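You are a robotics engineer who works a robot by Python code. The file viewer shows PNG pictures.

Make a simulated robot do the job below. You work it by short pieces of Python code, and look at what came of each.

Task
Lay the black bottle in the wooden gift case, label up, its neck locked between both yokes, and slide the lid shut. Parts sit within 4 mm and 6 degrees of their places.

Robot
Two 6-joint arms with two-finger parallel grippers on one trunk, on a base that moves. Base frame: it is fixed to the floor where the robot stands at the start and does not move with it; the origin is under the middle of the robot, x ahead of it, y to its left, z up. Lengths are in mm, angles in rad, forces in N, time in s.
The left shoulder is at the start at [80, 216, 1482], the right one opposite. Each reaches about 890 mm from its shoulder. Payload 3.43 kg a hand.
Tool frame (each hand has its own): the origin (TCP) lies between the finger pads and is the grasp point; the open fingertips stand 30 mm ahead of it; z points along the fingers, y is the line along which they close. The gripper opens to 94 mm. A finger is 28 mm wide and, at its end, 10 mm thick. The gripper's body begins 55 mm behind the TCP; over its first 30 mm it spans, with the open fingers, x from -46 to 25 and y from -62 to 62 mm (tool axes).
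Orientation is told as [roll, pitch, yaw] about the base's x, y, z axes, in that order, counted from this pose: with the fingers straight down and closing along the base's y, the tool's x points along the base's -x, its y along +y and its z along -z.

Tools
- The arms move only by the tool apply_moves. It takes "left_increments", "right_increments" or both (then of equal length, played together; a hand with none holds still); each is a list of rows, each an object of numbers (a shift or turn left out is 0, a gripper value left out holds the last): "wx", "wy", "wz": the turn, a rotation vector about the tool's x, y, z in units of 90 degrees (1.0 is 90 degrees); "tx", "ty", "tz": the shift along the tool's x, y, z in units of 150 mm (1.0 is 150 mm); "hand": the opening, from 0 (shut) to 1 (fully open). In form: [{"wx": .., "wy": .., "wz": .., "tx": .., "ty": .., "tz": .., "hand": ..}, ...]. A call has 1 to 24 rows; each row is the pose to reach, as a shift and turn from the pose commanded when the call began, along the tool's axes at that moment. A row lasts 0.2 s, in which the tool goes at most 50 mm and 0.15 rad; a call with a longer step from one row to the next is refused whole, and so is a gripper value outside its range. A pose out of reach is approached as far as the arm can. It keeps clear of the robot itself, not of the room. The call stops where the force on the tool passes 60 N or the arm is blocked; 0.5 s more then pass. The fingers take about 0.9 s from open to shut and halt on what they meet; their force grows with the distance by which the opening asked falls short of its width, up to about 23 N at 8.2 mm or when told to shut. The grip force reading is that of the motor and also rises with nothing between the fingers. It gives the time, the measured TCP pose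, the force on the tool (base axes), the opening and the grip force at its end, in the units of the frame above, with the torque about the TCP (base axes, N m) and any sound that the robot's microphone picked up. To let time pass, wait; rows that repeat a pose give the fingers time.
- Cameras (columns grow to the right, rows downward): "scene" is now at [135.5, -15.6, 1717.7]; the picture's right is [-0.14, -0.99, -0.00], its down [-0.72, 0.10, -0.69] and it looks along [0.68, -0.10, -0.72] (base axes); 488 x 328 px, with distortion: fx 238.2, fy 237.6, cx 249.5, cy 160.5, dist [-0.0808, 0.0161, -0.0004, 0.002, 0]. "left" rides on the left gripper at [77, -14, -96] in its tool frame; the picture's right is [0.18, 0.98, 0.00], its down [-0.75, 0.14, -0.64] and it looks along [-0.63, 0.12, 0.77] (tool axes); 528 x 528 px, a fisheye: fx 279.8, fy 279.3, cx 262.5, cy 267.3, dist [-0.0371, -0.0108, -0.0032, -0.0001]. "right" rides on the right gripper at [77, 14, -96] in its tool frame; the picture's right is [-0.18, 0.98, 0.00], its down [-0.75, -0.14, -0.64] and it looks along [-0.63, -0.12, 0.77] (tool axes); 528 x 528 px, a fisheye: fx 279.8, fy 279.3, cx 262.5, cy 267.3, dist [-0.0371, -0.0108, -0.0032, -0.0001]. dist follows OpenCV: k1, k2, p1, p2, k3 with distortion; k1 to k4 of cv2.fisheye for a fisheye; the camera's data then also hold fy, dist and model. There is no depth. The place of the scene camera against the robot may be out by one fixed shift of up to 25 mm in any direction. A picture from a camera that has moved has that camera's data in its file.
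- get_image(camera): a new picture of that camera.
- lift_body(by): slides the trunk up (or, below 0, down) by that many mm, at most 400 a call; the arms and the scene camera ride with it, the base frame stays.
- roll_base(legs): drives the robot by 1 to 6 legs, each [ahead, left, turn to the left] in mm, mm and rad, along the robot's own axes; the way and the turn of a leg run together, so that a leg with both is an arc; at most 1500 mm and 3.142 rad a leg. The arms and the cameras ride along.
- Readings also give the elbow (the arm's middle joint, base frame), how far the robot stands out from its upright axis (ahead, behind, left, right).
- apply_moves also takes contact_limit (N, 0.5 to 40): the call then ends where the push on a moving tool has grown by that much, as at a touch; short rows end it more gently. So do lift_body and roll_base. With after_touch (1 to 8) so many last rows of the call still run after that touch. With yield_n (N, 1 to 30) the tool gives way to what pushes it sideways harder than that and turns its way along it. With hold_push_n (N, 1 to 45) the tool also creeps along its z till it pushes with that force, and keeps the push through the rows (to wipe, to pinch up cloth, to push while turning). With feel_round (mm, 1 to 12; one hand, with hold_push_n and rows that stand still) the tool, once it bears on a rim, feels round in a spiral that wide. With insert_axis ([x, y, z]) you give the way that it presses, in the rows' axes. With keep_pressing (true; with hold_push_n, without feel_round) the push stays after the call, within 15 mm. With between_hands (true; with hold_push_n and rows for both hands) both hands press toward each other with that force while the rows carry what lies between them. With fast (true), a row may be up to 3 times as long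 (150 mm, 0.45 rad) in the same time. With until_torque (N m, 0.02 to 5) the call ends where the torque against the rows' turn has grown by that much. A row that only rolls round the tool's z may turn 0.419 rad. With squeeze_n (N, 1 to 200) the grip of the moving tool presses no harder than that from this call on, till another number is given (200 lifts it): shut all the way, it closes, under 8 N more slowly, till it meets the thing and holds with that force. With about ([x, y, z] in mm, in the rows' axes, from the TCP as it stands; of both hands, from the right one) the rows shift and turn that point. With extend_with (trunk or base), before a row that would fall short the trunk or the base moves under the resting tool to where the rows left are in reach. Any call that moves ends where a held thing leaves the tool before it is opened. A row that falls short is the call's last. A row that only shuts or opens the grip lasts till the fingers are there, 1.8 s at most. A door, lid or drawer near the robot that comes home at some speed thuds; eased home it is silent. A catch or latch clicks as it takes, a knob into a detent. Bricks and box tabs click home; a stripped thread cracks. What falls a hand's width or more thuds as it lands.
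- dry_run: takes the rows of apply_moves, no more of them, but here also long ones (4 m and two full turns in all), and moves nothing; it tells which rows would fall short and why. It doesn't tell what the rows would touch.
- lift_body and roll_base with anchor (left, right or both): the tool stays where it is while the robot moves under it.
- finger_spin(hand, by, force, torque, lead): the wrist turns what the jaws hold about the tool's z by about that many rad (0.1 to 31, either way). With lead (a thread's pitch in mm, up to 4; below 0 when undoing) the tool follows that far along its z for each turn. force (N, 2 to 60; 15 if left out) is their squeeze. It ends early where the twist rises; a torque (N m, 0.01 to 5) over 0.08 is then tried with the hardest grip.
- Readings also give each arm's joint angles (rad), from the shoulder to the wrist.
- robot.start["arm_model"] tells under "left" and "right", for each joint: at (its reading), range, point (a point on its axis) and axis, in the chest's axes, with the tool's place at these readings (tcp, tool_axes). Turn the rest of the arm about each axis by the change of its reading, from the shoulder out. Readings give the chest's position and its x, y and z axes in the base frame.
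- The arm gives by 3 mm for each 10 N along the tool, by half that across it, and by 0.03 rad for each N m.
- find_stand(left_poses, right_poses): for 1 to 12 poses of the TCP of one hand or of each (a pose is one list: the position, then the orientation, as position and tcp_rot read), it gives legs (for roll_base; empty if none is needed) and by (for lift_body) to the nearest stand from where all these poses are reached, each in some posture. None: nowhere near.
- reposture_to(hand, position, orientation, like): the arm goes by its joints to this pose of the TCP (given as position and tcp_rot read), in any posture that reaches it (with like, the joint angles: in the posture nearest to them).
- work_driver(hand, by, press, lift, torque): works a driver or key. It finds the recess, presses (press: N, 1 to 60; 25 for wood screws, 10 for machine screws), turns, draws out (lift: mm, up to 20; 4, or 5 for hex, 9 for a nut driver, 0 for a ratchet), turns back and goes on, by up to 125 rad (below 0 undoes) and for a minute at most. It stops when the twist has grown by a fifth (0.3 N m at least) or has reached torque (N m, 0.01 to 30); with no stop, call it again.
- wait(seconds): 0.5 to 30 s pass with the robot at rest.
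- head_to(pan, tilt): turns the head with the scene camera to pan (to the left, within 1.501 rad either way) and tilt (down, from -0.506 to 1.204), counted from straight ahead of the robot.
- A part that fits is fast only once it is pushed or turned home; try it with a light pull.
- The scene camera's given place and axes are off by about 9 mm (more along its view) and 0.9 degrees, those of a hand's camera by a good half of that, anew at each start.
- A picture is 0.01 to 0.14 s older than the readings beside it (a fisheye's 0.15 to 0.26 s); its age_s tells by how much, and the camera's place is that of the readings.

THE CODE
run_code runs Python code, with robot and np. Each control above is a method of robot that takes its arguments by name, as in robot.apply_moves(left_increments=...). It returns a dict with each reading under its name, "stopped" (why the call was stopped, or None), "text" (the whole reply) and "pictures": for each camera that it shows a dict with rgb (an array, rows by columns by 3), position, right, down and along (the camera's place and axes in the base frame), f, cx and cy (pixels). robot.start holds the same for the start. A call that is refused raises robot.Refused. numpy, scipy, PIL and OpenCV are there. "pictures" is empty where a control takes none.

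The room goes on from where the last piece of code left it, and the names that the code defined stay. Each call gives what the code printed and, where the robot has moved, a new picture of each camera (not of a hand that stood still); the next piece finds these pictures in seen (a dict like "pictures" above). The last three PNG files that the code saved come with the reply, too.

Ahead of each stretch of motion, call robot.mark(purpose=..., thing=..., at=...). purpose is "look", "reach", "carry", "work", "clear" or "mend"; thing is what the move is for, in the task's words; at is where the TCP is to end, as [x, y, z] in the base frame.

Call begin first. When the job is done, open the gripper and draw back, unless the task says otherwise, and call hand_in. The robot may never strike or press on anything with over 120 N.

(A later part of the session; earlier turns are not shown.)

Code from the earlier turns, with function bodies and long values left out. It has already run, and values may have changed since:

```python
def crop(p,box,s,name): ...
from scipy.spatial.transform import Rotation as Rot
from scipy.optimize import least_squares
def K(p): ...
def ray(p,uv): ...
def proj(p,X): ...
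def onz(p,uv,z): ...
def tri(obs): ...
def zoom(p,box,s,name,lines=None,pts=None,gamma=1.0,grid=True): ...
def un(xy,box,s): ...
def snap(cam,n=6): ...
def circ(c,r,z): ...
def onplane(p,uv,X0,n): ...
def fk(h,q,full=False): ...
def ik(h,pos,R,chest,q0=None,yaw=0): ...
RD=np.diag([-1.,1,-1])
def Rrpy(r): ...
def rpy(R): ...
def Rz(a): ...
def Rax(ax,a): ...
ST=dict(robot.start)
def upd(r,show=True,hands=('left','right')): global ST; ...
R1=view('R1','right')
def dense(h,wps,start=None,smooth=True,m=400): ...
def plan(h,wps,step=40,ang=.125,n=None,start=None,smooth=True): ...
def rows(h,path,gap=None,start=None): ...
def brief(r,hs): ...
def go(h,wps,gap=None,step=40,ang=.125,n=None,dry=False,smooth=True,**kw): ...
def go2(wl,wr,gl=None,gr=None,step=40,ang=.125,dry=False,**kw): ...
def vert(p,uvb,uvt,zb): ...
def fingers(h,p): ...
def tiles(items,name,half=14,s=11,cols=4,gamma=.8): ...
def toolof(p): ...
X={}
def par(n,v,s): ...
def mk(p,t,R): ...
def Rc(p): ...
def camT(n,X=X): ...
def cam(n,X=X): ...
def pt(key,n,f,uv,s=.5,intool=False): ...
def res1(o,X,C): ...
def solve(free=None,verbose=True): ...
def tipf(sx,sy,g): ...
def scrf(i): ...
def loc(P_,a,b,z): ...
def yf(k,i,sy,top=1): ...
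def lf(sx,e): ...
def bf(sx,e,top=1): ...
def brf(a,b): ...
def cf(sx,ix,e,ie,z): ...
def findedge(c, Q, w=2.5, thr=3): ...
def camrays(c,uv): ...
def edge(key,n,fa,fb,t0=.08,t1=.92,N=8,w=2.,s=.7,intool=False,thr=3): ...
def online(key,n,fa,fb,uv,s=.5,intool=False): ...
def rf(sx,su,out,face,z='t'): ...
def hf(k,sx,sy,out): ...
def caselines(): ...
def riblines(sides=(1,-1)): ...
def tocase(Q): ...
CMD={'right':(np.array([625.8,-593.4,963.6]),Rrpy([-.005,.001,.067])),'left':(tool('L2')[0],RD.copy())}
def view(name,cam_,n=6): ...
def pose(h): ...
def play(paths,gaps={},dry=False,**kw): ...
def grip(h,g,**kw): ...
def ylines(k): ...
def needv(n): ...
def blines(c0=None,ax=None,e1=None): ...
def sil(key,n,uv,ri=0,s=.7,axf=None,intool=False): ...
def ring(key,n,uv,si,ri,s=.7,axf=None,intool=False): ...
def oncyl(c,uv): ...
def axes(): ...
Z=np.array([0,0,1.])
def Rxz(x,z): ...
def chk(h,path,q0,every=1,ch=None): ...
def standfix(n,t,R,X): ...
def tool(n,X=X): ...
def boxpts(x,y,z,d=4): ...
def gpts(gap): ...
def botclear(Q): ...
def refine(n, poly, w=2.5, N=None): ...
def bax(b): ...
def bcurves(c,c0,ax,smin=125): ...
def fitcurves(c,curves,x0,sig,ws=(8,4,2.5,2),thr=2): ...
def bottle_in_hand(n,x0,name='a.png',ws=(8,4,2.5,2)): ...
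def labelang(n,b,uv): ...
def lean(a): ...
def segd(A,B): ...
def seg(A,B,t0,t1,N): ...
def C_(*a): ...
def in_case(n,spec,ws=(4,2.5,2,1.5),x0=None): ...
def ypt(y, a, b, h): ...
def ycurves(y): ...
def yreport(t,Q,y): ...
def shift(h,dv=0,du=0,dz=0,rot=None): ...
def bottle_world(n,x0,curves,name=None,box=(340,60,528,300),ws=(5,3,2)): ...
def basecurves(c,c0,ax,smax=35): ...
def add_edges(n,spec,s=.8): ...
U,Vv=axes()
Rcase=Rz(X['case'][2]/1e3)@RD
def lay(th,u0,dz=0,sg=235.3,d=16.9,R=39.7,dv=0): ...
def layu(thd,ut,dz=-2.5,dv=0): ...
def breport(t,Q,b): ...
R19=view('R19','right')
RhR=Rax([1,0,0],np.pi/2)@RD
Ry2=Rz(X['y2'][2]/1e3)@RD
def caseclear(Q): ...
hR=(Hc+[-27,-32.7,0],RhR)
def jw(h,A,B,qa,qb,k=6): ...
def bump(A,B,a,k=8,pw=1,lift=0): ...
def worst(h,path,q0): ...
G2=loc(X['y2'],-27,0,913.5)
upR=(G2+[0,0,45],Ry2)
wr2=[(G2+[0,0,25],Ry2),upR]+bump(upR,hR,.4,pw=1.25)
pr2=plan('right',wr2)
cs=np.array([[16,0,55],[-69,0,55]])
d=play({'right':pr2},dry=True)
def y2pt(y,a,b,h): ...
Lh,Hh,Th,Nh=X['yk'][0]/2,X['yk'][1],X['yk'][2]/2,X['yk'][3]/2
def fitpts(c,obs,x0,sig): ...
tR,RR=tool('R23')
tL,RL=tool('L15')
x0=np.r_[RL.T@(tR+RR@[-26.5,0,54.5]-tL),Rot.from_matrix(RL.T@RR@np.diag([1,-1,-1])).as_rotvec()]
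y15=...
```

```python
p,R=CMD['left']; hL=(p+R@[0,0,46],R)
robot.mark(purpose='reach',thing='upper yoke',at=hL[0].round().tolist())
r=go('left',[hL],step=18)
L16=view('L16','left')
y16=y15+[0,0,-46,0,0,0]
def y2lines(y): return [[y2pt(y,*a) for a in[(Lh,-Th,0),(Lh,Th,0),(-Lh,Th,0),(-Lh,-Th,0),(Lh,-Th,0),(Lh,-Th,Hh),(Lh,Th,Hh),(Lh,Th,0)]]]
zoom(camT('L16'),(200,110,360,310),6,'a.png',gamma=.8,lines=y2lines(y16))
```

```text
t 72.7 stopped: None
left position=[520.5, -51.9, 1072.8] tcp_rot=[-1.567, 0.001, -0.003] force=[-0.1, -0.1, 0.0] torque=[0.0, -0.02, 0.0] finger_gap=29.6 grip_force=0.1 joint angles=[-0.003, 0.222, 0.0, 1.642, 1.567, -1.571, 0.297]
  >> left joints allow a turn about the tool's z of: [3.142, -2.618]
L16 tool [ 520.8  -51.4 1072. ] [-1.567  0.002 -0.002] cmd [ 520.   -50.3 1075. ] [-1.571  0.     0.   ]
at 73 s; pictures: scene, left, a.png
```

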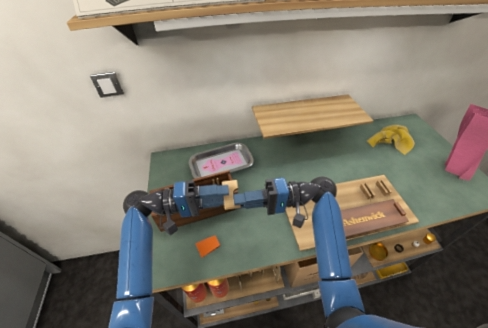

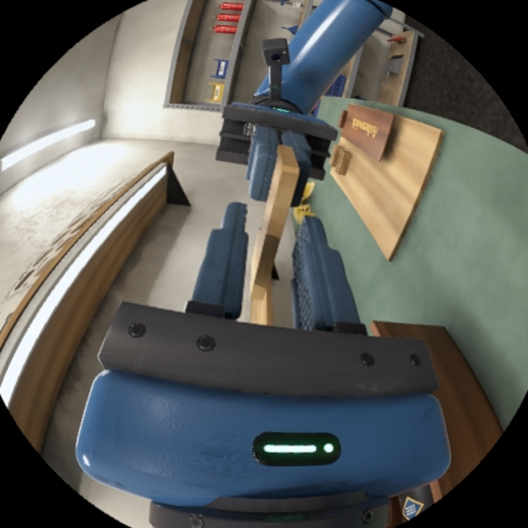

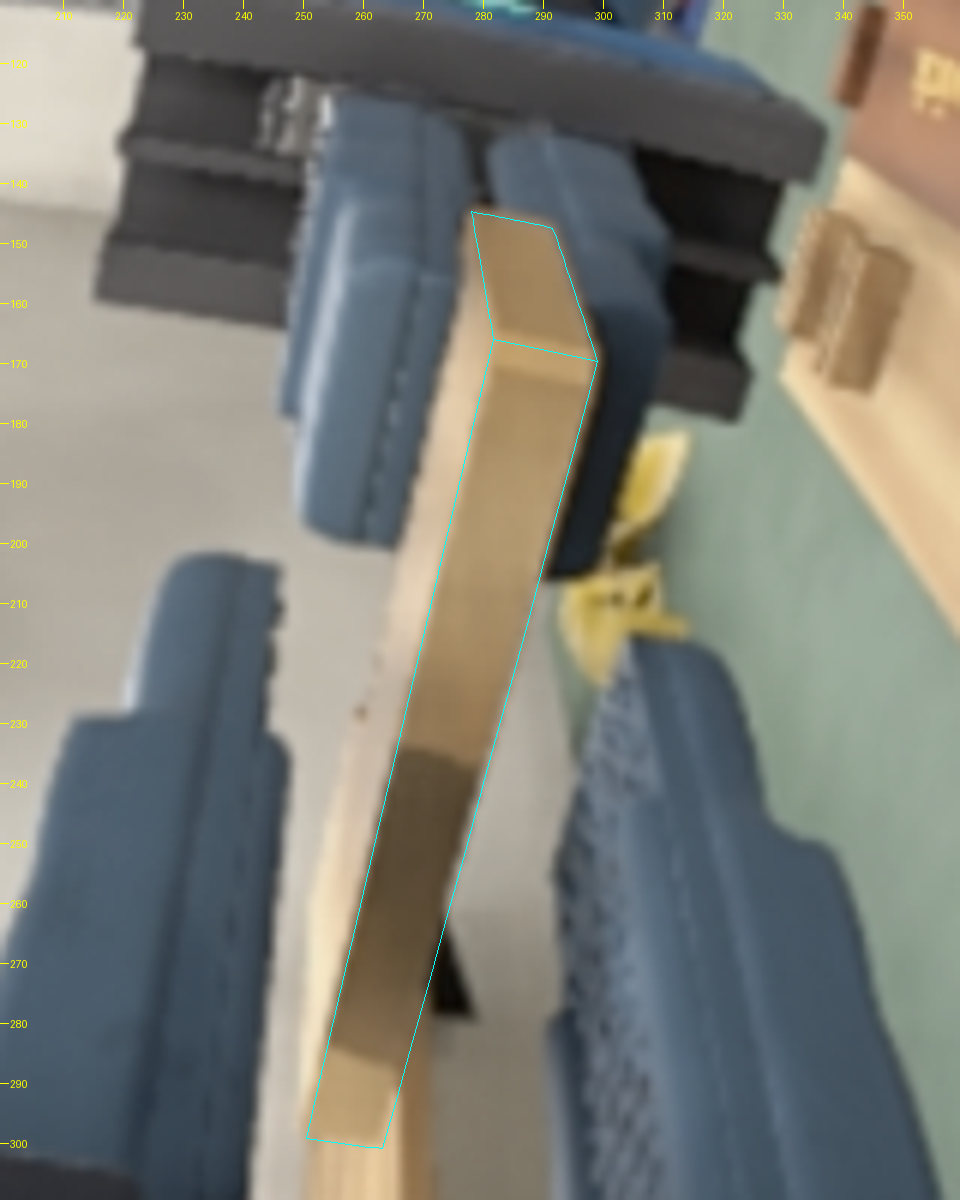

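```python
r=grip('left',0)
robot.mark(purpose='clear',thing='upper yoke',at=(hR[0]+[0,-30,0]).round().tolist())
r=grip('right',30)
L17=view('L17','left')
def y2curves(y,top=True):
    f=lambda *a:y2pt(y,*a)
    return [seg(f(Lh,Th,0),f(15,Th,0),.12,.95,7),seg(f(Lh,-Th,0),f(15,-Th,0),.12,.95,7),seg(f(Lh,Th,0),f(Lh,Th,Hh),.15,.85,5),seg(f(Lh,-Th,Hh),f(Lh,Th,Hh),.2,.8,4),seg(f(Lh,-Th,Hh),f(Nh,-Th,Hh),.1,.8,6),seg(f(Lh,-Th,1.5),f(Lh,Th,1.5),.2,.8,4)]
y17=fitcurves(camT('L17'),y2curves,y16,np.array([1,.5,.7,.005,.005,.005]),(2,1.5))
zoom(camT('L17'),(230,120,330,240),8,'a.png',gamma=.8,lines=y2curves(y17))
hovL=(loc(X['case'],0,55.5,954.7+55.3+14),Rcase)
Rl=Rz(X['lid'][2]/1e3)@RD; G3=loc(X['lid'],0,X['ld'][6]+X['ld'][4]/2,X['ld'][2]+32)
back=(hR[0]+[0,-35,0],RhR); hov3=(G3+[0,0,40],Rl)
pr=plan('right',[back]+bump(back,hov3,.5,pw=.9)); n=len(pr)
pl=[CMD['left']]*2+plan('left',bump(CMD['left'],hovL,.22,lift=8),n=n-2)
print(n,worst('right',pr,ST['right_joint angles']),worst('left',pl,ST['left_joint angles']))
yp=boxpts((-43,43),(-4,4),(15,56))
print([round(caseclear(np.r_[gpts(8),yp]@R.T+p)) for p,R in pl]); print([round((gpts(30)@R.T+p)[:,2].min()) for p,R in pr])
d=play({'left':pl,'right':pr},dry=True)
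```

```text
t 73.7 stopped: None
left position=[520.9, -52.0, 1073.9] tcp_rot=[-1.571, -0.002, 0.0] force=[-0.6, 0.3, 2.7] torque=[-0.09, 0.02, -0.02] finger_gap=7.0 grip_force=22.7 joint angles=[-0.003, 0.222, 0.0, 1.646, 1.571, -1.571, 0.293]
  >> left joints allow a turn about the tool's z of: [3.142, -2.618]
t 74.5 stopped: None
right position=[493.5, -121.2, 1075.0] tcp_rot=[1.572, 0.001, 0.003] force=[-0.9, -0.3, -0.3] torque=[0.03, -0.05, -0.01] finger_gap=30.3 grip_force=0.0 joint angles=[0.12, 0.159, 0.0, 1.731, 1.611, -1.686, 0.321]
  >> right joints allow a turn about the tool's z of: [2.618, -3.316]
L17 tool [ 520.8  -51.1 1072.3] [-1.567 -0.004 -0.002] cmd [ 520.   -50.3 1075. ] [-1.571  0.     0.   ]
fit [ 0.305  0.303 16.122  0.012 -0.004 -0.005] rms px 0.36 39 sd [0.208 0.175 0.635 0.004 0.004 0.005]
18 (np.float64(1.995), 0.0) (np.float64(1.968), 0.0)
[55, 55, 59, 62, 66, 71, 77, 78, 70, 62, 53, 44, 36, 29, 23, 18, 15, 13]
[1009, 1011, 1009, 1007, 1005, 1003, 999, 989, 979, 969, 960, 951, 943, 937, 931, 926, 921, 919]
18 rows; every row is in reach
at 75 s; pictures: scene, right, left, a.png
```

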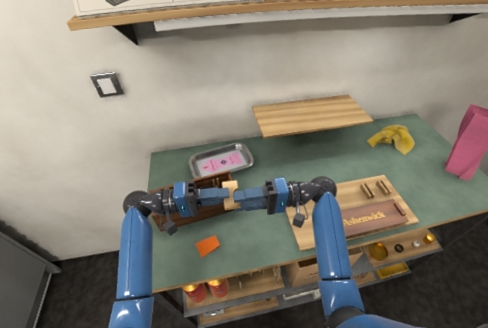

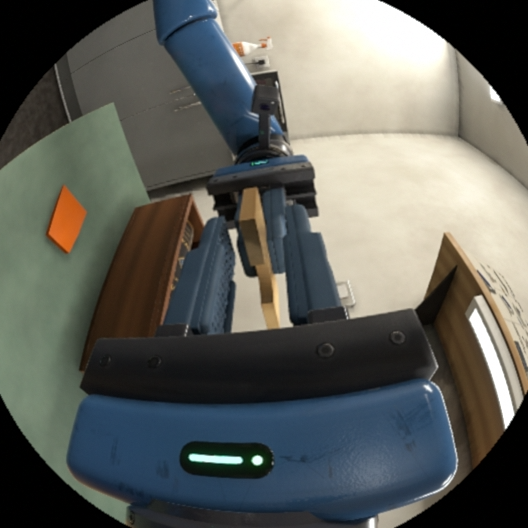

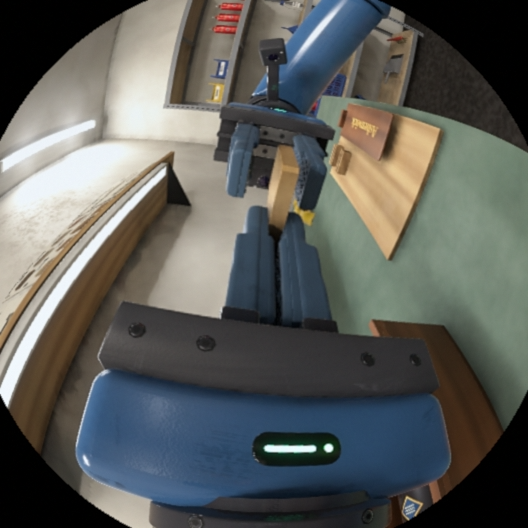

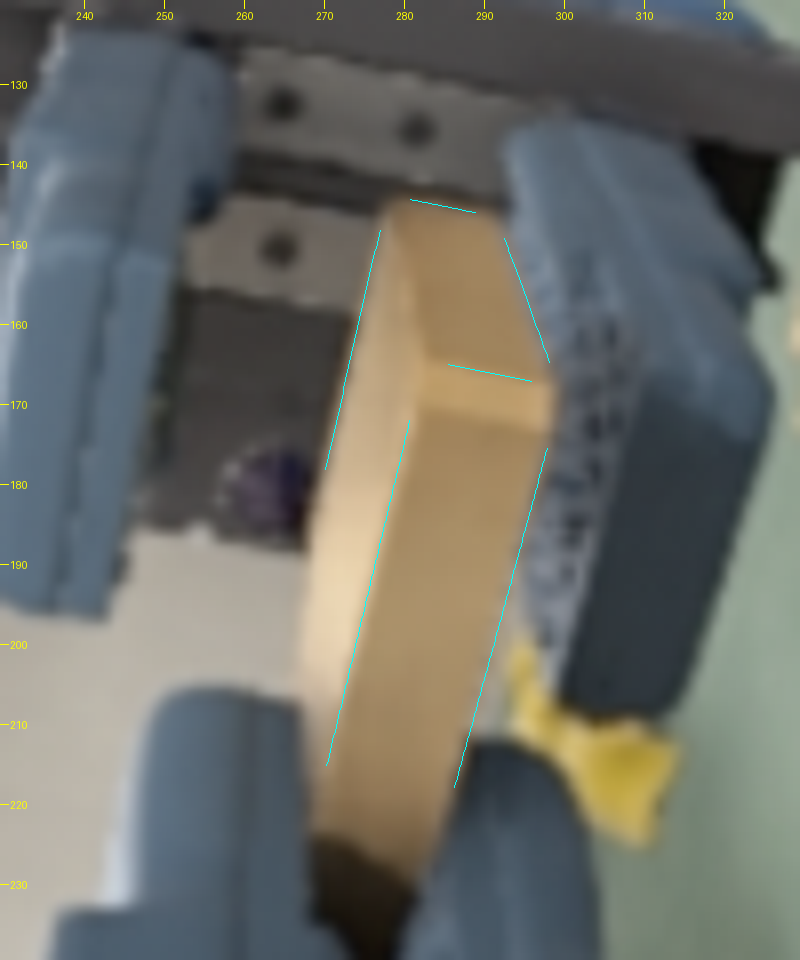

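```python
robot.mark(purpose='carry',thing='upper yoke',at=loc(X['case'],0,54.8,955).round().tolist())
r=play({'left':pl,'right':pr})
L18=view('L18','left');R24=view('R24','right')
zoom(cam('L18'),(150,90,528,290),4,'a.png',gamma=.7,lines=caselines()[:2]+riblines())
```

```text
t 78.6 stopped: None
left position=[652.7, -47.6, 1023.1] tcp_rot=[0.006, -0.002, 0.187] force=[1.2, -0.4, 0.4] torque=[-0.03, 0.01, -0.02] finger_gap=7.0 grip_force=23.0 joint angles=[-0.347, 0.819, 0.0, 1.145, -0.007, -1.965, 0.529]
right position=[502.9, -656.2, 948.9] tcp_rot=[0.01, 0.003, 0.059] force=[1.1, 0.4, -0.7] torque=[0.05, -0.01, 0.03] finger_gap=30.3 grip_force=0.0 joint angles=[0.745, 0.641, 0.0, 1.236, 0.005, -1.881, -0.803]
  >> left joints allow a turn about the tool's z of: [3.491, -2.443]
  >> right joints allow a turn about the tool's z of: [3.665, -2.094]
L18 tool [ 653.   -47.4 1022.6] [ 0.007 -0.001  0.187] cmd [ 652.1  -45.5 1024. ] [0.    0.    0.191]
R24 tool [ 503.  -655.8  948.3] [0.009 0.002 0.059] cmd [ 501.  -657.3  949.1] [0.    0.    0.058]
at 79 s; pictures: scene, right, left, a.png
```

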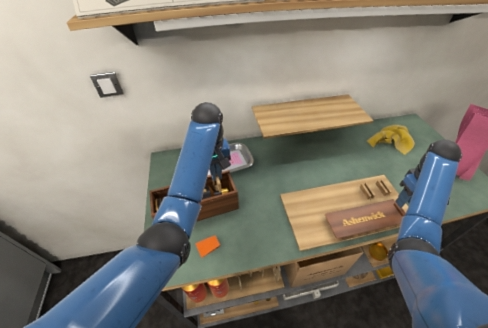

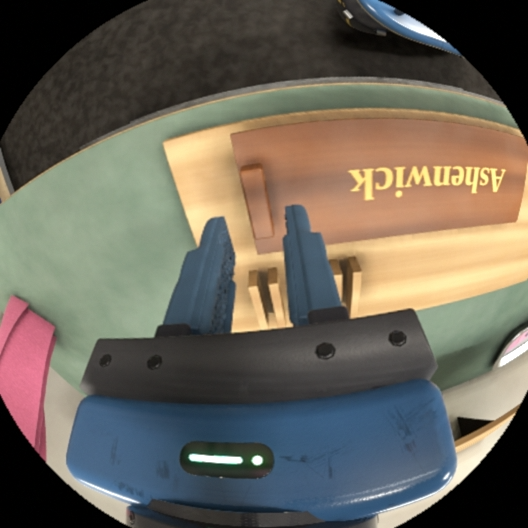

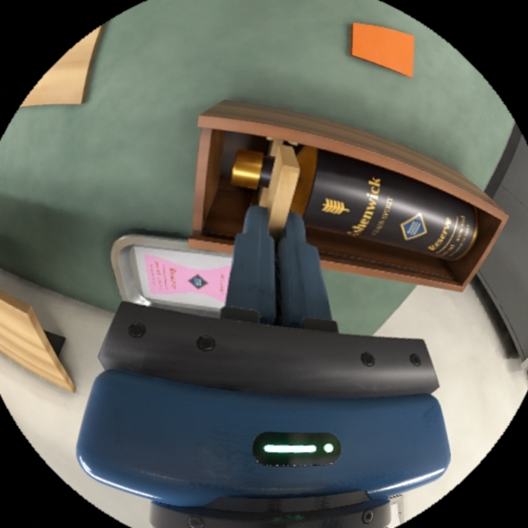

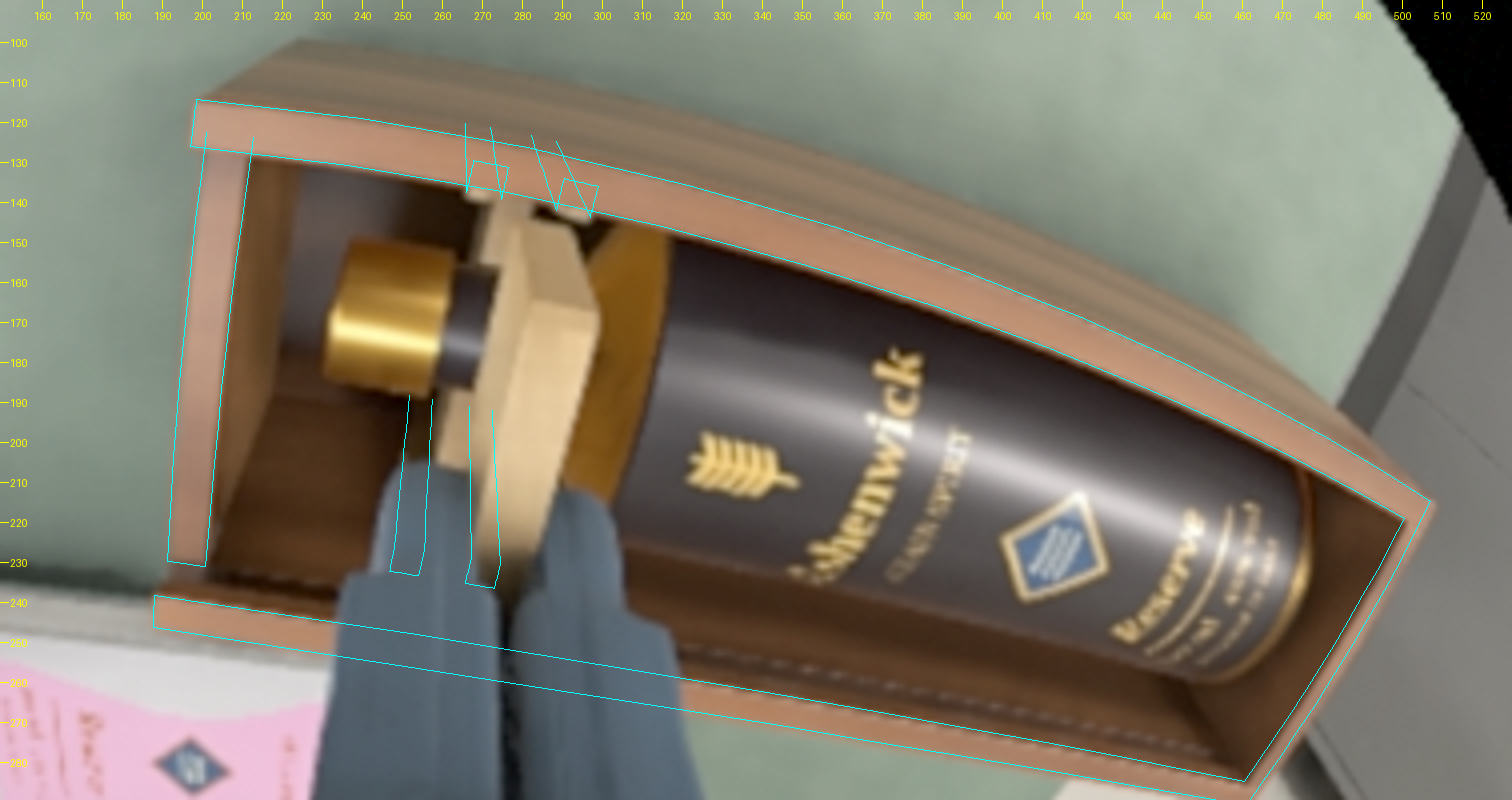

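```python
specL2=[('no',.02,.9,12),('ni',.05,.14,4),('ni',.28,.95,10),('fo',.01,.12,3),('fo',.48,.95,6),('fi',.01,.12,3),('fi',.45,.95,6),('eo',.1,.9,6),('ei',.1,.9,6),('ne',.25,.75,3),('li',.1,.9,6),('lo',.1,.9,6),('nb',.05,.9,6)]
tl,Ql=in_case('L18',specL2)
y18=fitcurves(camT('L18'),y2curves,y17,np.array([1,.5,.7,.005,.005,.005]),(2,1.5))
def y2report(t,Q,y):
    for nm,a,h in(('near bot',1,1),('far bot',-1,1),('near top',1,0),('far top',-1,0)): print(nm,tocase(t+Q@y2pt(y,a*Lh,0,h*Hh)).round(1))
y2report(tl,Ql,y18); print('half inner',X['cd'][0]/2-X['cd'][2])
c=L18['cc']
for nm,uv in [('stem',(348.8,210.3)),('tip',(321.3,203.5)),('dia top',(399.3,221.7)),('dia bot',(427.3,232))]: print(nm,tocase(onz(c,uv,X['cd'][5]+79.2)).round(1))
def lying(x): 
    c0=loc(X['case'],x[0],x[1],x[2]); ax=Rot.from_rotvec(x[3]*Z).apply(-U); return c0,ax
zoom(c,(200,120,500,290),5,'a.png',gamma=.7,lines=blines(*lying([0,267.4,899.8,0])))
```

```text
fit [-0.556 -0.01  -0.996 -1.557 -7.561 -0.775] rms px 0.36 83 sd [0.214 0.258 0.39  2.215 2.261 0.997]
tool in case [   0.    53.5 1021.6] rot mrad (case axes) [ 4. -8. -5.]
fit [ 0.577  0.114 15.504  0.008 -0.001 -0.004] rms px 0.25 39 sd [0.267 0.19  0.866 0.003 0.004 0.004]
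near bot [-42.6  53.6 966.4]
far bot [ 42.4  53.5 967.2]
near top [ -42.9   53.8 1005.7]
far top [  42.1   53.7 1006.5]
half inner 42.821340763736416
stem [  2.8 116.2 939.4]
tip [  2.4  93.3 939.4]
dia top [  1.2 163.6 939.4]
dia bot [  3.  197.3 939.4]
at 79 s; pictures: a.png
```

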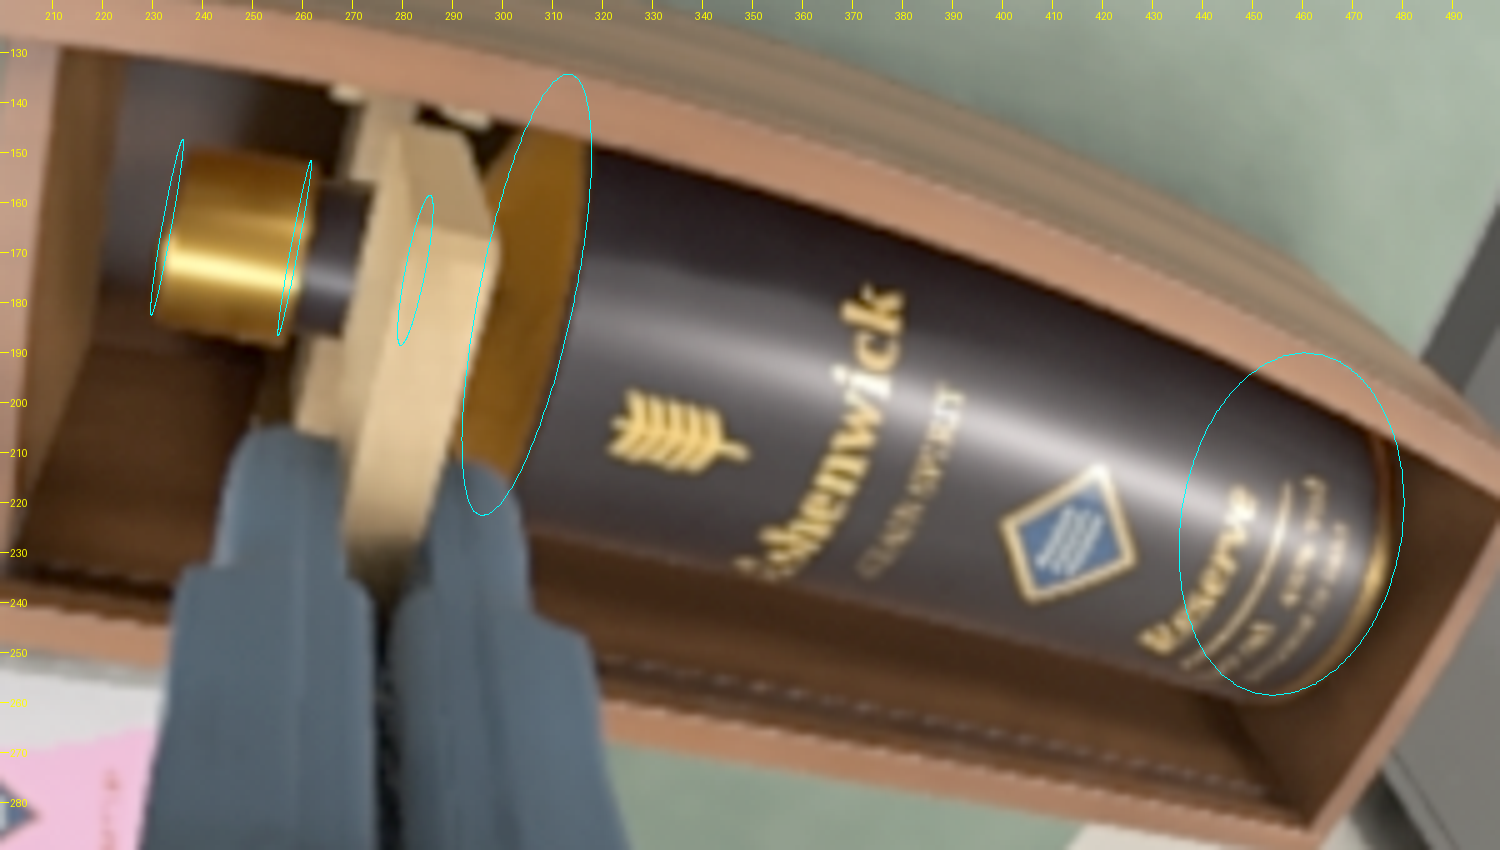

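```python
r=go('left',[shift('left',0,1.2,-9)],step=6)
L19=view('L19','left')
tl,Ql=in_case('L19',specL2); y2report(tl,Ql,y18)
zoom(L19['cc'],(245,115,325,185),12,'a.png',gamma=.8,lines=caselines()[:1])
```

```text
t 79.4 stopped: None
left position=[651.6, -46.9, 1013.2] tcp_rot=[0.006, -0.001, 0.187] force=[0.3, 0.0, 0.0] torque=[0.03, 0.0, -0.01] finger_gap=7.0 grip_force=23.3 joint angles=[-0.344, 0.805, 0.0, 1.141, -0.005, -1.948, 0.529]
  >> left joints allow a turn about the tool's z of: [3.491, -2.443]
L19 tool [ 651.4  -45.7 1012.7] [ 0.006 -0.001  0.187] cmd [ 651.9  -44.4 1015. ] [0.    0.    0.191]
fit [-0.063 -0.521  2.161  1.344 -0.727 -1.667] rms px 0.34 83 sd [0.171 0.211 0.315 1.871 1.782 0.997]
tool in case [  -0.9   54.9 1014.9] rot mrad (case axes) [ 8. -2. -6.]
near bot [-43.8  55.2 960. ]
far bot [ 41.2  55.1 960.2]
near top [-43.9  55.2 999.3]
far top [ 41.1  55.1 999.5]
at 79 s; pictures: scene, left, a.png
```

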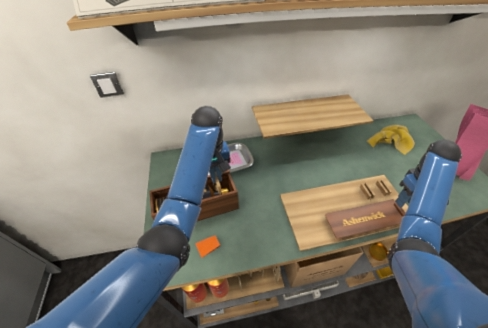

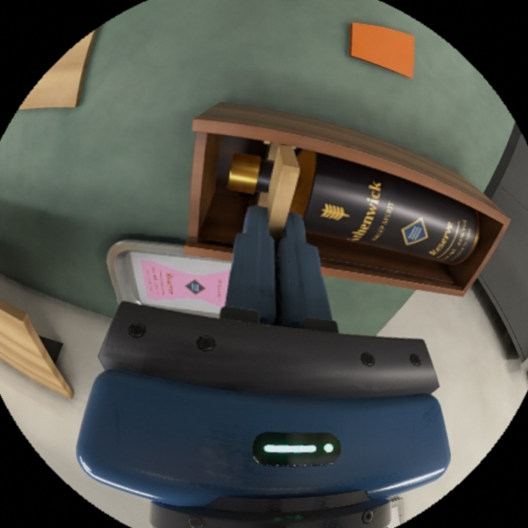

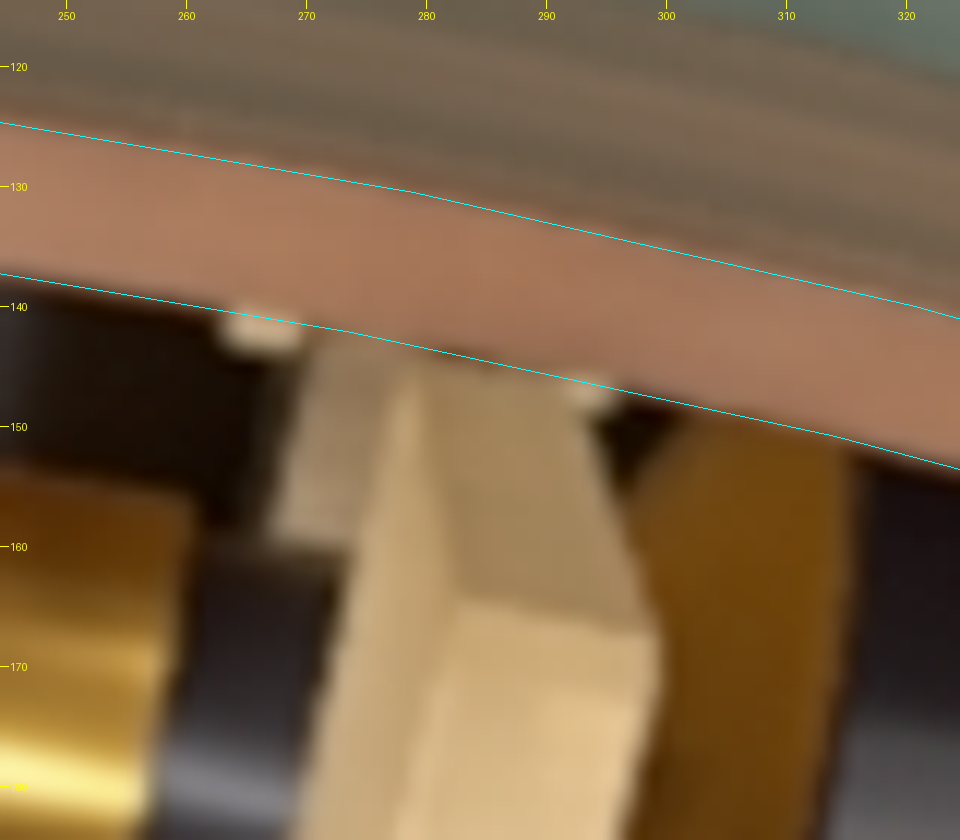

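```python
base_=shift('left',1.35,-.2,0)
pth=[shift('left',1.35,-.2,dz) for dz in(-.7,-2,-4,-6,-8,-11,-14,-17,-20,-24,-28,-32,-36)]
r=play({'left':pth},contact_limit=3.5)
L20=view('L20','left')
tl,Ql=in_case('L20',[s for s in specL2 if s[0] not in('lo',)],ws=(5,3,2,1.5)); y2report(tl,Ql,y18)
zoom(L20['cc'],(235,115,335,215),9,'a.png',gamma=.8)
```

```text
t 81.2 stopped: stopped in row 7 (left hand): the force on the tool changed by as much as was asked; the commanded pose now lies on the row's line, as far along as the tool got
left position=[653.9, -46.2, 1006.8] tcp_rot=[0.009, 0.0, 0.188] force=[-0.5, 0.2, -0.4] torque=[0.01, 0.0, 0.0] finger_gap=7.0 grip_force=23.1 joint angles=[-0.344, 0.808, 0.0, 1.114, -0.005, -1.925, 0.529]
  >> left joints allow a turn about the tool's z of: [3.491, -2.443]
  >> stopped in row 7 (left hand): the force on the tool changed by as much as was asked; the commanded pose now lies on the row's line, as far along as the tool got
L20 tool [ 654.1  -46.1 1007.1] [0.008 0.001 0.187] cmd [ 653.9  -46.2 1006.8] [0.009 0.    0.188]
fit [-0.442 -0.691  0.443  0.768 -1.894 -1.97 ] rms px 0.37 77 sd [0.161 0.205 0.331 2.013 2.327 1.024]
tool in case [   1.3   54.  1007.6] rot mrad (case axes) [ 8. -1. -6.]
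near bot [-41.7  54.3 952.7]
far bot [ 43.3  54.1 952.9]
near top [-41.8  54.3 992. ]
far top [ 43.2  54.1 992.2]
at 81 s; pictures: scene, left, a.png
```

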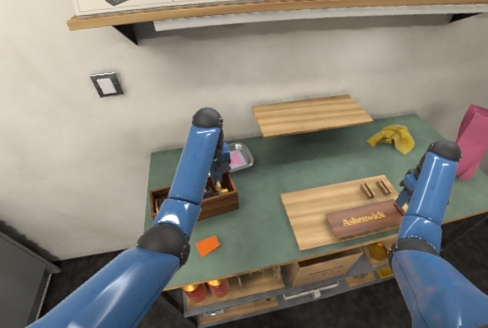

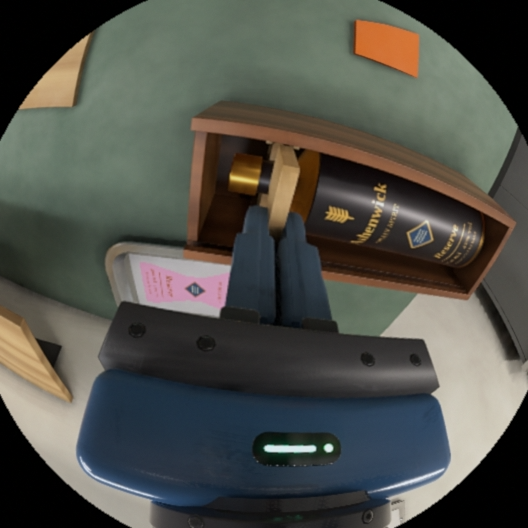

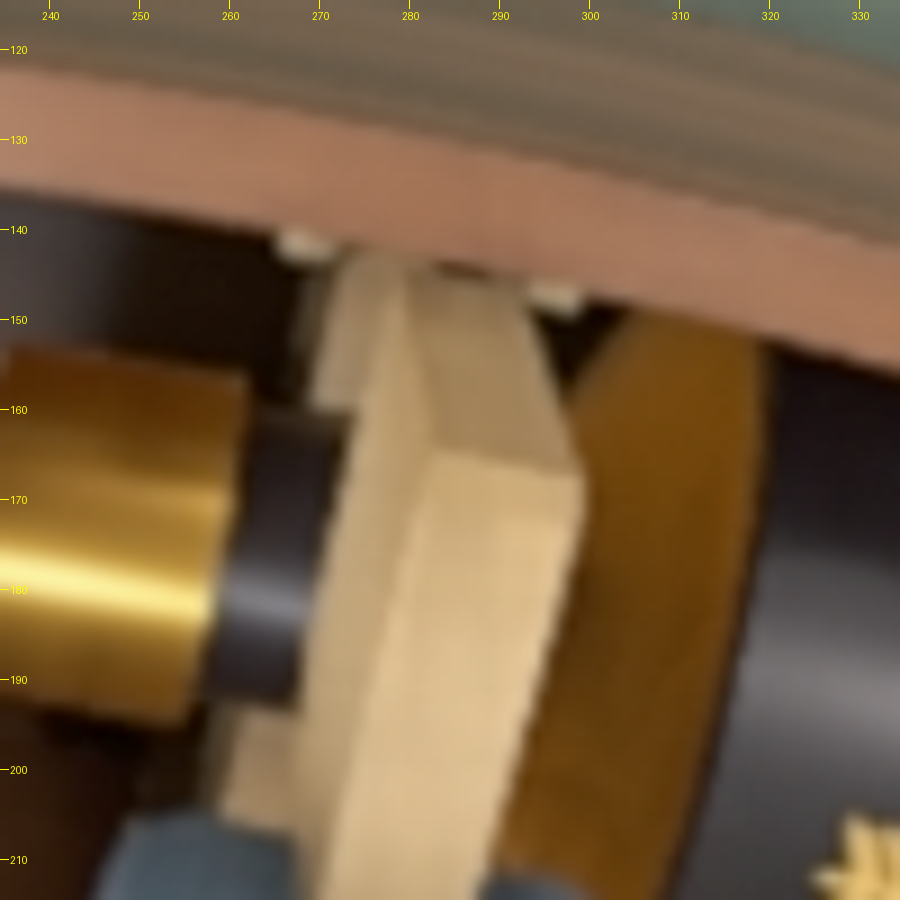

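```python
CMD['left']=(CMD['left'][0],Rcase)
pth=[shift('left',dv,du,dz) for dv,du,dz in[(-.4,.2,-.5),(-.7,.4,-1.2),(-1.,.5,-2),(-1.1,.6,-3),(-1,.6,-5),(-.9,.6,-8),(-.9,.6,-11),(-.9,.6,-14),(-.9,.6,-18),(-.9,.6,-22),(-.9,.6,-26),(-.9,.6,-30)]]
r=play({'left':pth},contact_limit=6)
L21=view('L21','left')
specL3=[('no',.02,.75,12),('ni',.05,.14,4),('ni',.28,.8,10),('fo',.01,.12,3),('fo',.48,.9,6),('fi',.01,.12,3),('fi',.45,.9,6),('eo',.1,.9,6),('ei',.1,.9,6),('ne',.25,.75,3),('li',.5,.9,4),('nb',.05,.9,6)]
tl,Ql=in_case('L21',specL3,ws=(5,3,2,1.5)); y2report(tl,Ql,y18)
zoom(L21['cc'],(235,115,335,215),9,'a.png',gamma=.8)
```

```text
t 84.0 stopped: None
left position=[652.1, -45.0, 977.6] tcp_rot=[0.0, -0.004, 0.192] force=[2.5, -0.8, 1.0] torque=[-0.06, 0.01, 0.02] finger_gap=7.0 grip_force=23.1 joint angles=[-0.342, 0.775, 0.0, 1.084, -0.002, -1.854, 0.532]
  >> left joints allow a turn about the tool's z of: [3.491, -2.443]
L21 tool [652.7 -44.7 977.1] [ 0.    -0.004  0.191] cmd [652.9 -45.8 976.8] [0.    0.    0.191]
fit [-0.294 -0.977  3.131  0.729 -1.791 -3.642] rms px 0.35 75 sd [0.118 0.141 0.237 1.585 1.802 1.035]
tool in case [  0.3  55.3 980.3] rot mrad (case axes) [ 1. -6. -3.]
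near bot [-42.4  55.1 925.1]
far bot [ 42.6  55.2 925.8]
near top [-42.7  55.4 964.4]
far top [ 42.3  55.5 965.1]
at 84 s; pictures: scene, left, a.png
```

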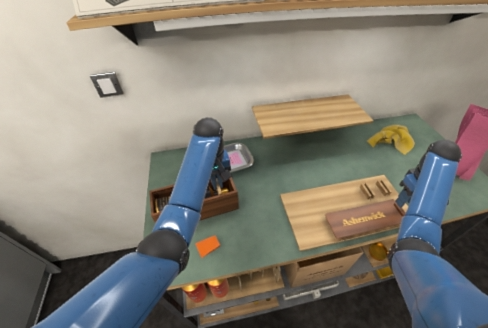

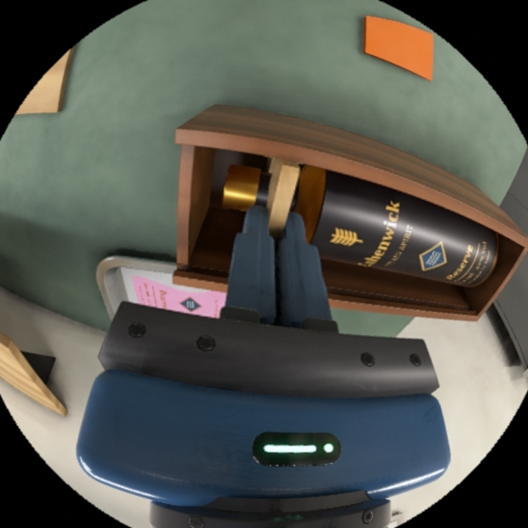

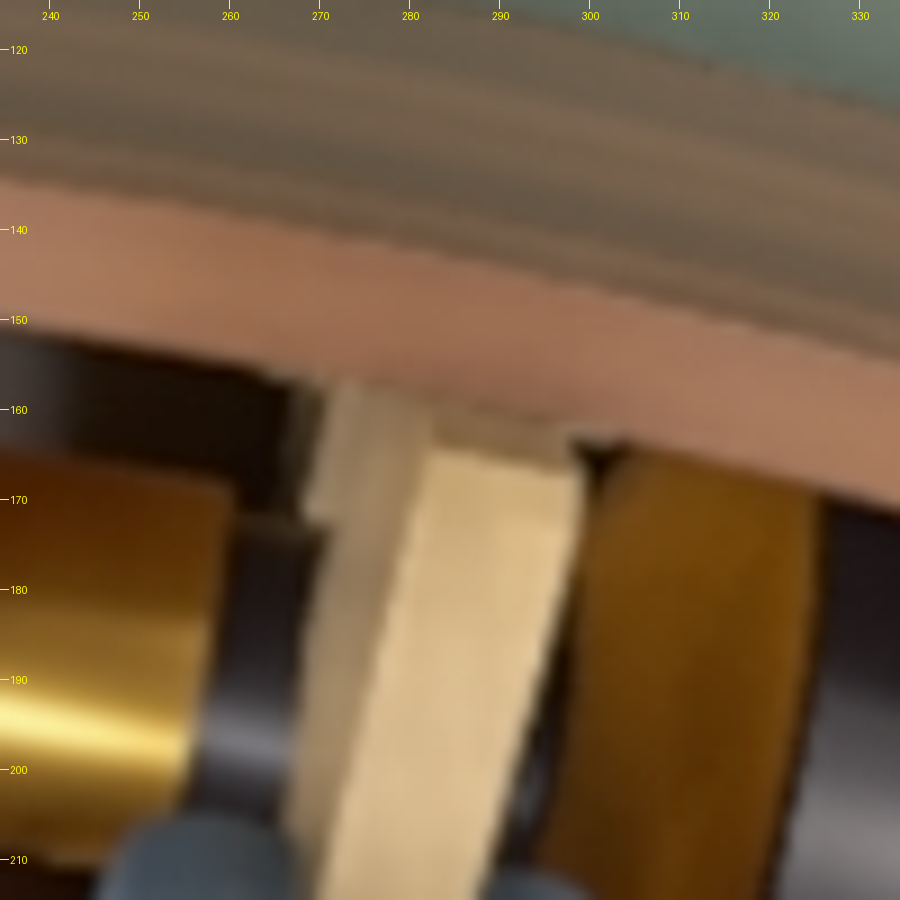

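```python
pth=[shift('left',.3,-.3,dz) for dz in(-4,-8,-12,-16,-19,-22,-24,-26,-28,-30,-32,-33)]
r=play({'left':pth},contact_limit=6)
L22=view('L22','left')
specL4=[('no',.02,.6,12),('ni',.05,.14,4),('ni',.28,.65,10),('fo',.01,.1,3),('fo',.55,.9,6),('fi',.01,.1,3),('fi',.5,.9,6),('eo',.1,.9,6),('ei',.1,.9,6),('ne',.25,.75,3),('li',.5,.9,4),('nb',.05,.9,6)]
tl,Ql=in_case('L22',specL4,ws=(5,3,2,1.5),x0=[0,0,2.5,0,0,0]); y2report(tl,Ql,y18)
zoom(L22['cc'],(140,110,400,320),5,'a.png',gamma=.7)
```

```text
t 86.6 stopped: stopped in row 10 (left hand): the force on the tool changed by as much as was asked; the commanded pose now lies on the row's line, as far along as the tool got
left position=[653.6, -46.5, 952.9] tcp_rot=[0.002, -0.003, 0.189] force=[-0.1, 0.7, 0.5] torque=[0.03, 0.04, -0.01] finger_gap=7.0 grip_force=23.1 joint angles=[-0.344, 0.768, 0.0, 1.016, -0.003, -1.782, 0.531]
  >> left joints allow a turn about the tool's z of: [3.491, -2.443]
  >> stopped in row 10 (left hand): the force on the tool changed by as much as was asked; the commanded pose now lies on the row's line, as far along as the tool got
L22 tool [652.7 -46.5 952.2] [ 0.001 -0.003  0.19 ] cmd [653.6 -46.5 952.9] [ 0.002 -0.003  0.189]
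fit [ 0.245  0.598  1.426 -1.227  1.01  -1.478] rms px 0.48 71 sd [0.138 0.124 0.249 1.565 1.948 1.088]
tool in case [  0.8  55.  953.7] rot mrad (case axes) [ 0. -2. -3.]
near bot [-42.1  54.7 898.7]
far bot [ 42.9  54.8 899. ]
near top [-42.2  55.  938. ]
far top [ 42.7  55.1 938.3]
at 87 s; pictures: scene, left, a.png
```

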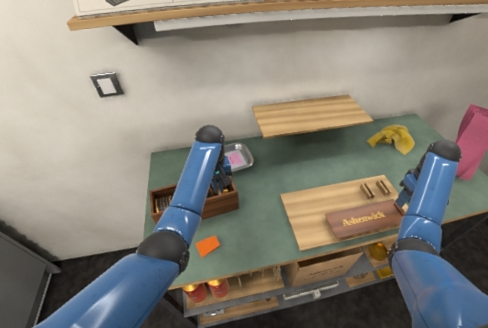

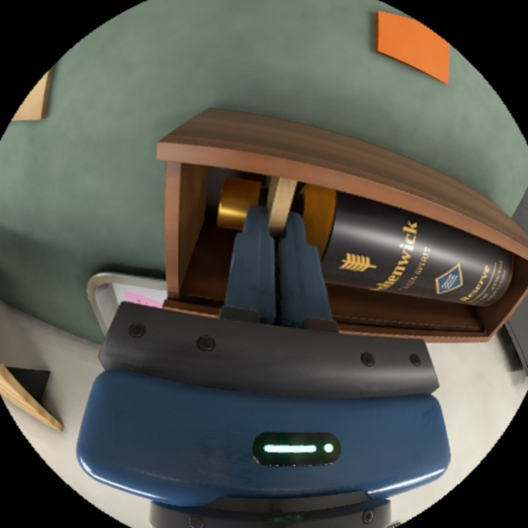

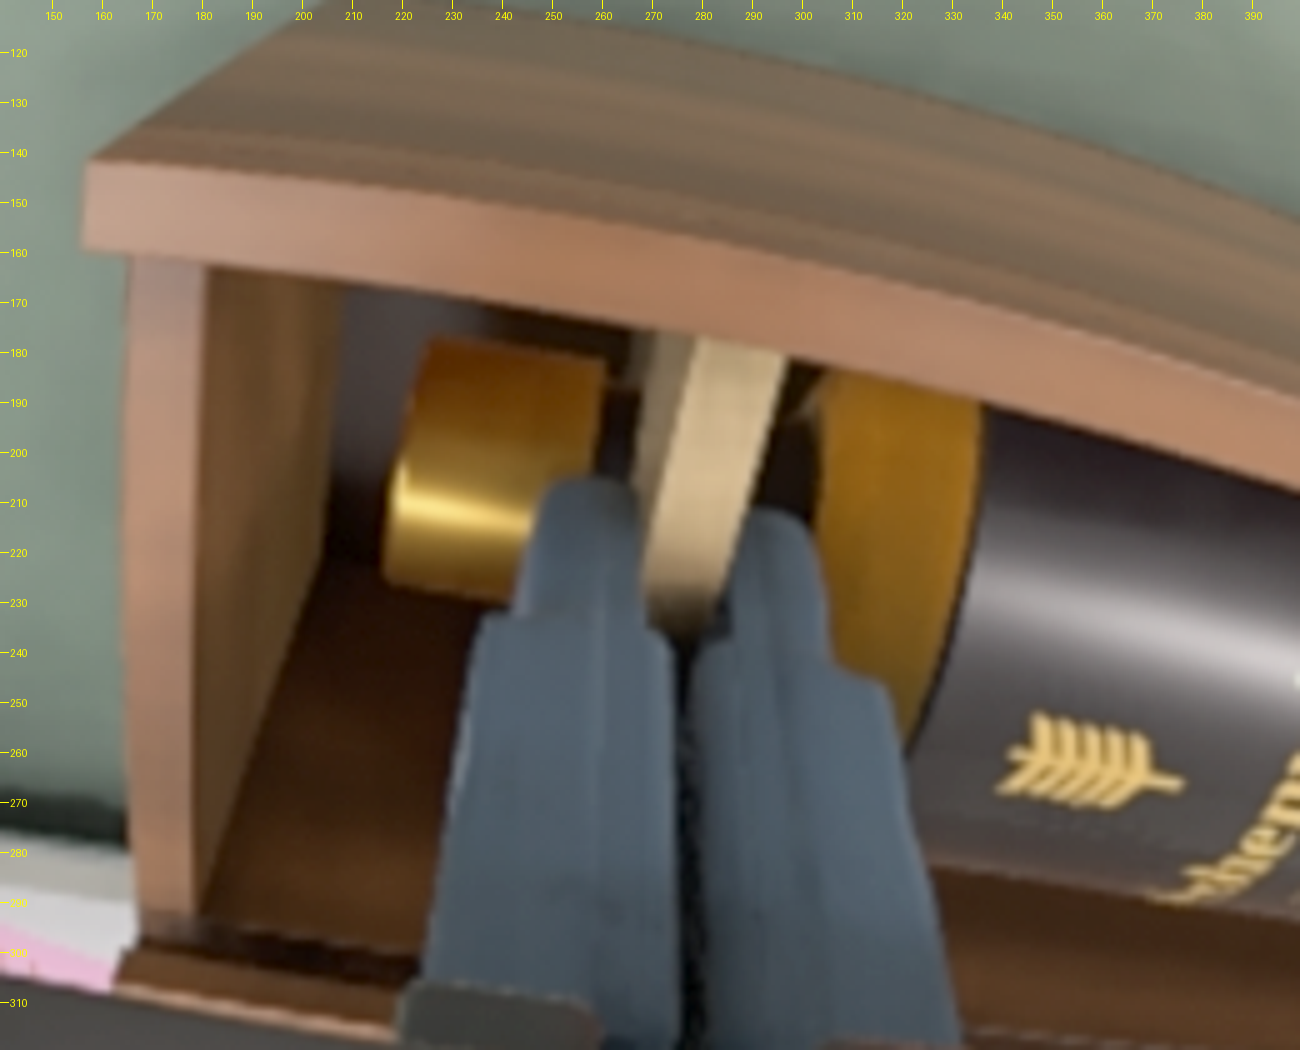

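```python
CMD['left']=(np.array([653.3,-46,952.]),Rcase)
watch=(loc(X['case'],0,165,1000),Rcase)
robot.mark(purpose='clear',thing='upper yoke',at=watch[0].round().tolist())
r=grip('left',13.5)
LW,LL,_,BL,BW,BH,BO=X['ld']
def lpt(l,a,b,h=0): return l[:3]+Rot.from_rotvec(l[3:]).apply([-a,b,-h])   # origin: middle of the lid's top rear edge; a across (far +), b along, h up
def lcurves(l,closed=False):
    f=lambda *a:lpt(l,*a); W=LW/2
    L=[seg(f(-W,0),f(-W,LL),.02,.7,14),seg(f(W,0),f(W,LL),.2,.75,12),seg(f(-W,0),f(-BL/2,0),.1,.8,4),seg(f(-BL/2,BO,BH),f(-BL/2,BO+BW,BH),.15,.85,4),seg(f(-BL/2,BO),f(-BL/2,BO+BW),.15,.85,4)]
    if not closed: L+=[seg(f(-BL/2,BO,BH),f(BL/2,BO,BH),.1,.9,6),seg(f(-BL/2,BO+BW,BH),f(BL/2,BO+BW,BH),.1,.9,6)]
    return L
def lid_guess(n):
    t,R=tool(n); return np.r_[R.T@(loc(X['lid'],0,0,X['ld'][2])-t),Rot.from_matrix(R.T@Rl).as_rotvec()]
print(lid_guess('R24'))
l24=fitcurves(camT('R24'),lcurves,lid_guess('R24'),np.array([2,2,2,.004,.004,.004]),(3,2,1.5))
print('bar centre in tool',lpt(l24,0,BO+BW/2))
zoom(camT('R24'),(200,90,528,290),4,'a.png',lines=lcurves(l24))
zoom(R1,(430,300,520,350),14,'b.png',gamma=.8)
zoom(R19,(410,138,440,168),24,'c.png',gamma=.6)
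```

```text
t 87.3 stopped: None
left position=[653.2, -45.6, 952.9] tcp_rot=[0.002, -0.003, 0.189] force=[-0.1, -1.1, 0.5] torque=[0.0, 0.01, 0.03] finger_gap=13.9 grip_force=0.1 joint angles=[-0.344, 0.764, 0.0, 1.023, -0.003, -1.784, 0.531]
  >> left joints allow a turn about the tool's z of: [3.491, -2.443]
[  1.908 -10.744  71.057   0.009  -0.002   0.001]
fit [  2.555 -10.205  69.946   0.015  -0.001   0.006] rms px 0.53 56 sd [0.32  0.133 0.802 0.006 0.004 0.002]
bar centre in tool [ 2.5   -1.496 70.076]
at 87 s; pictures: scene, left, a.png, b.png, c.png
```

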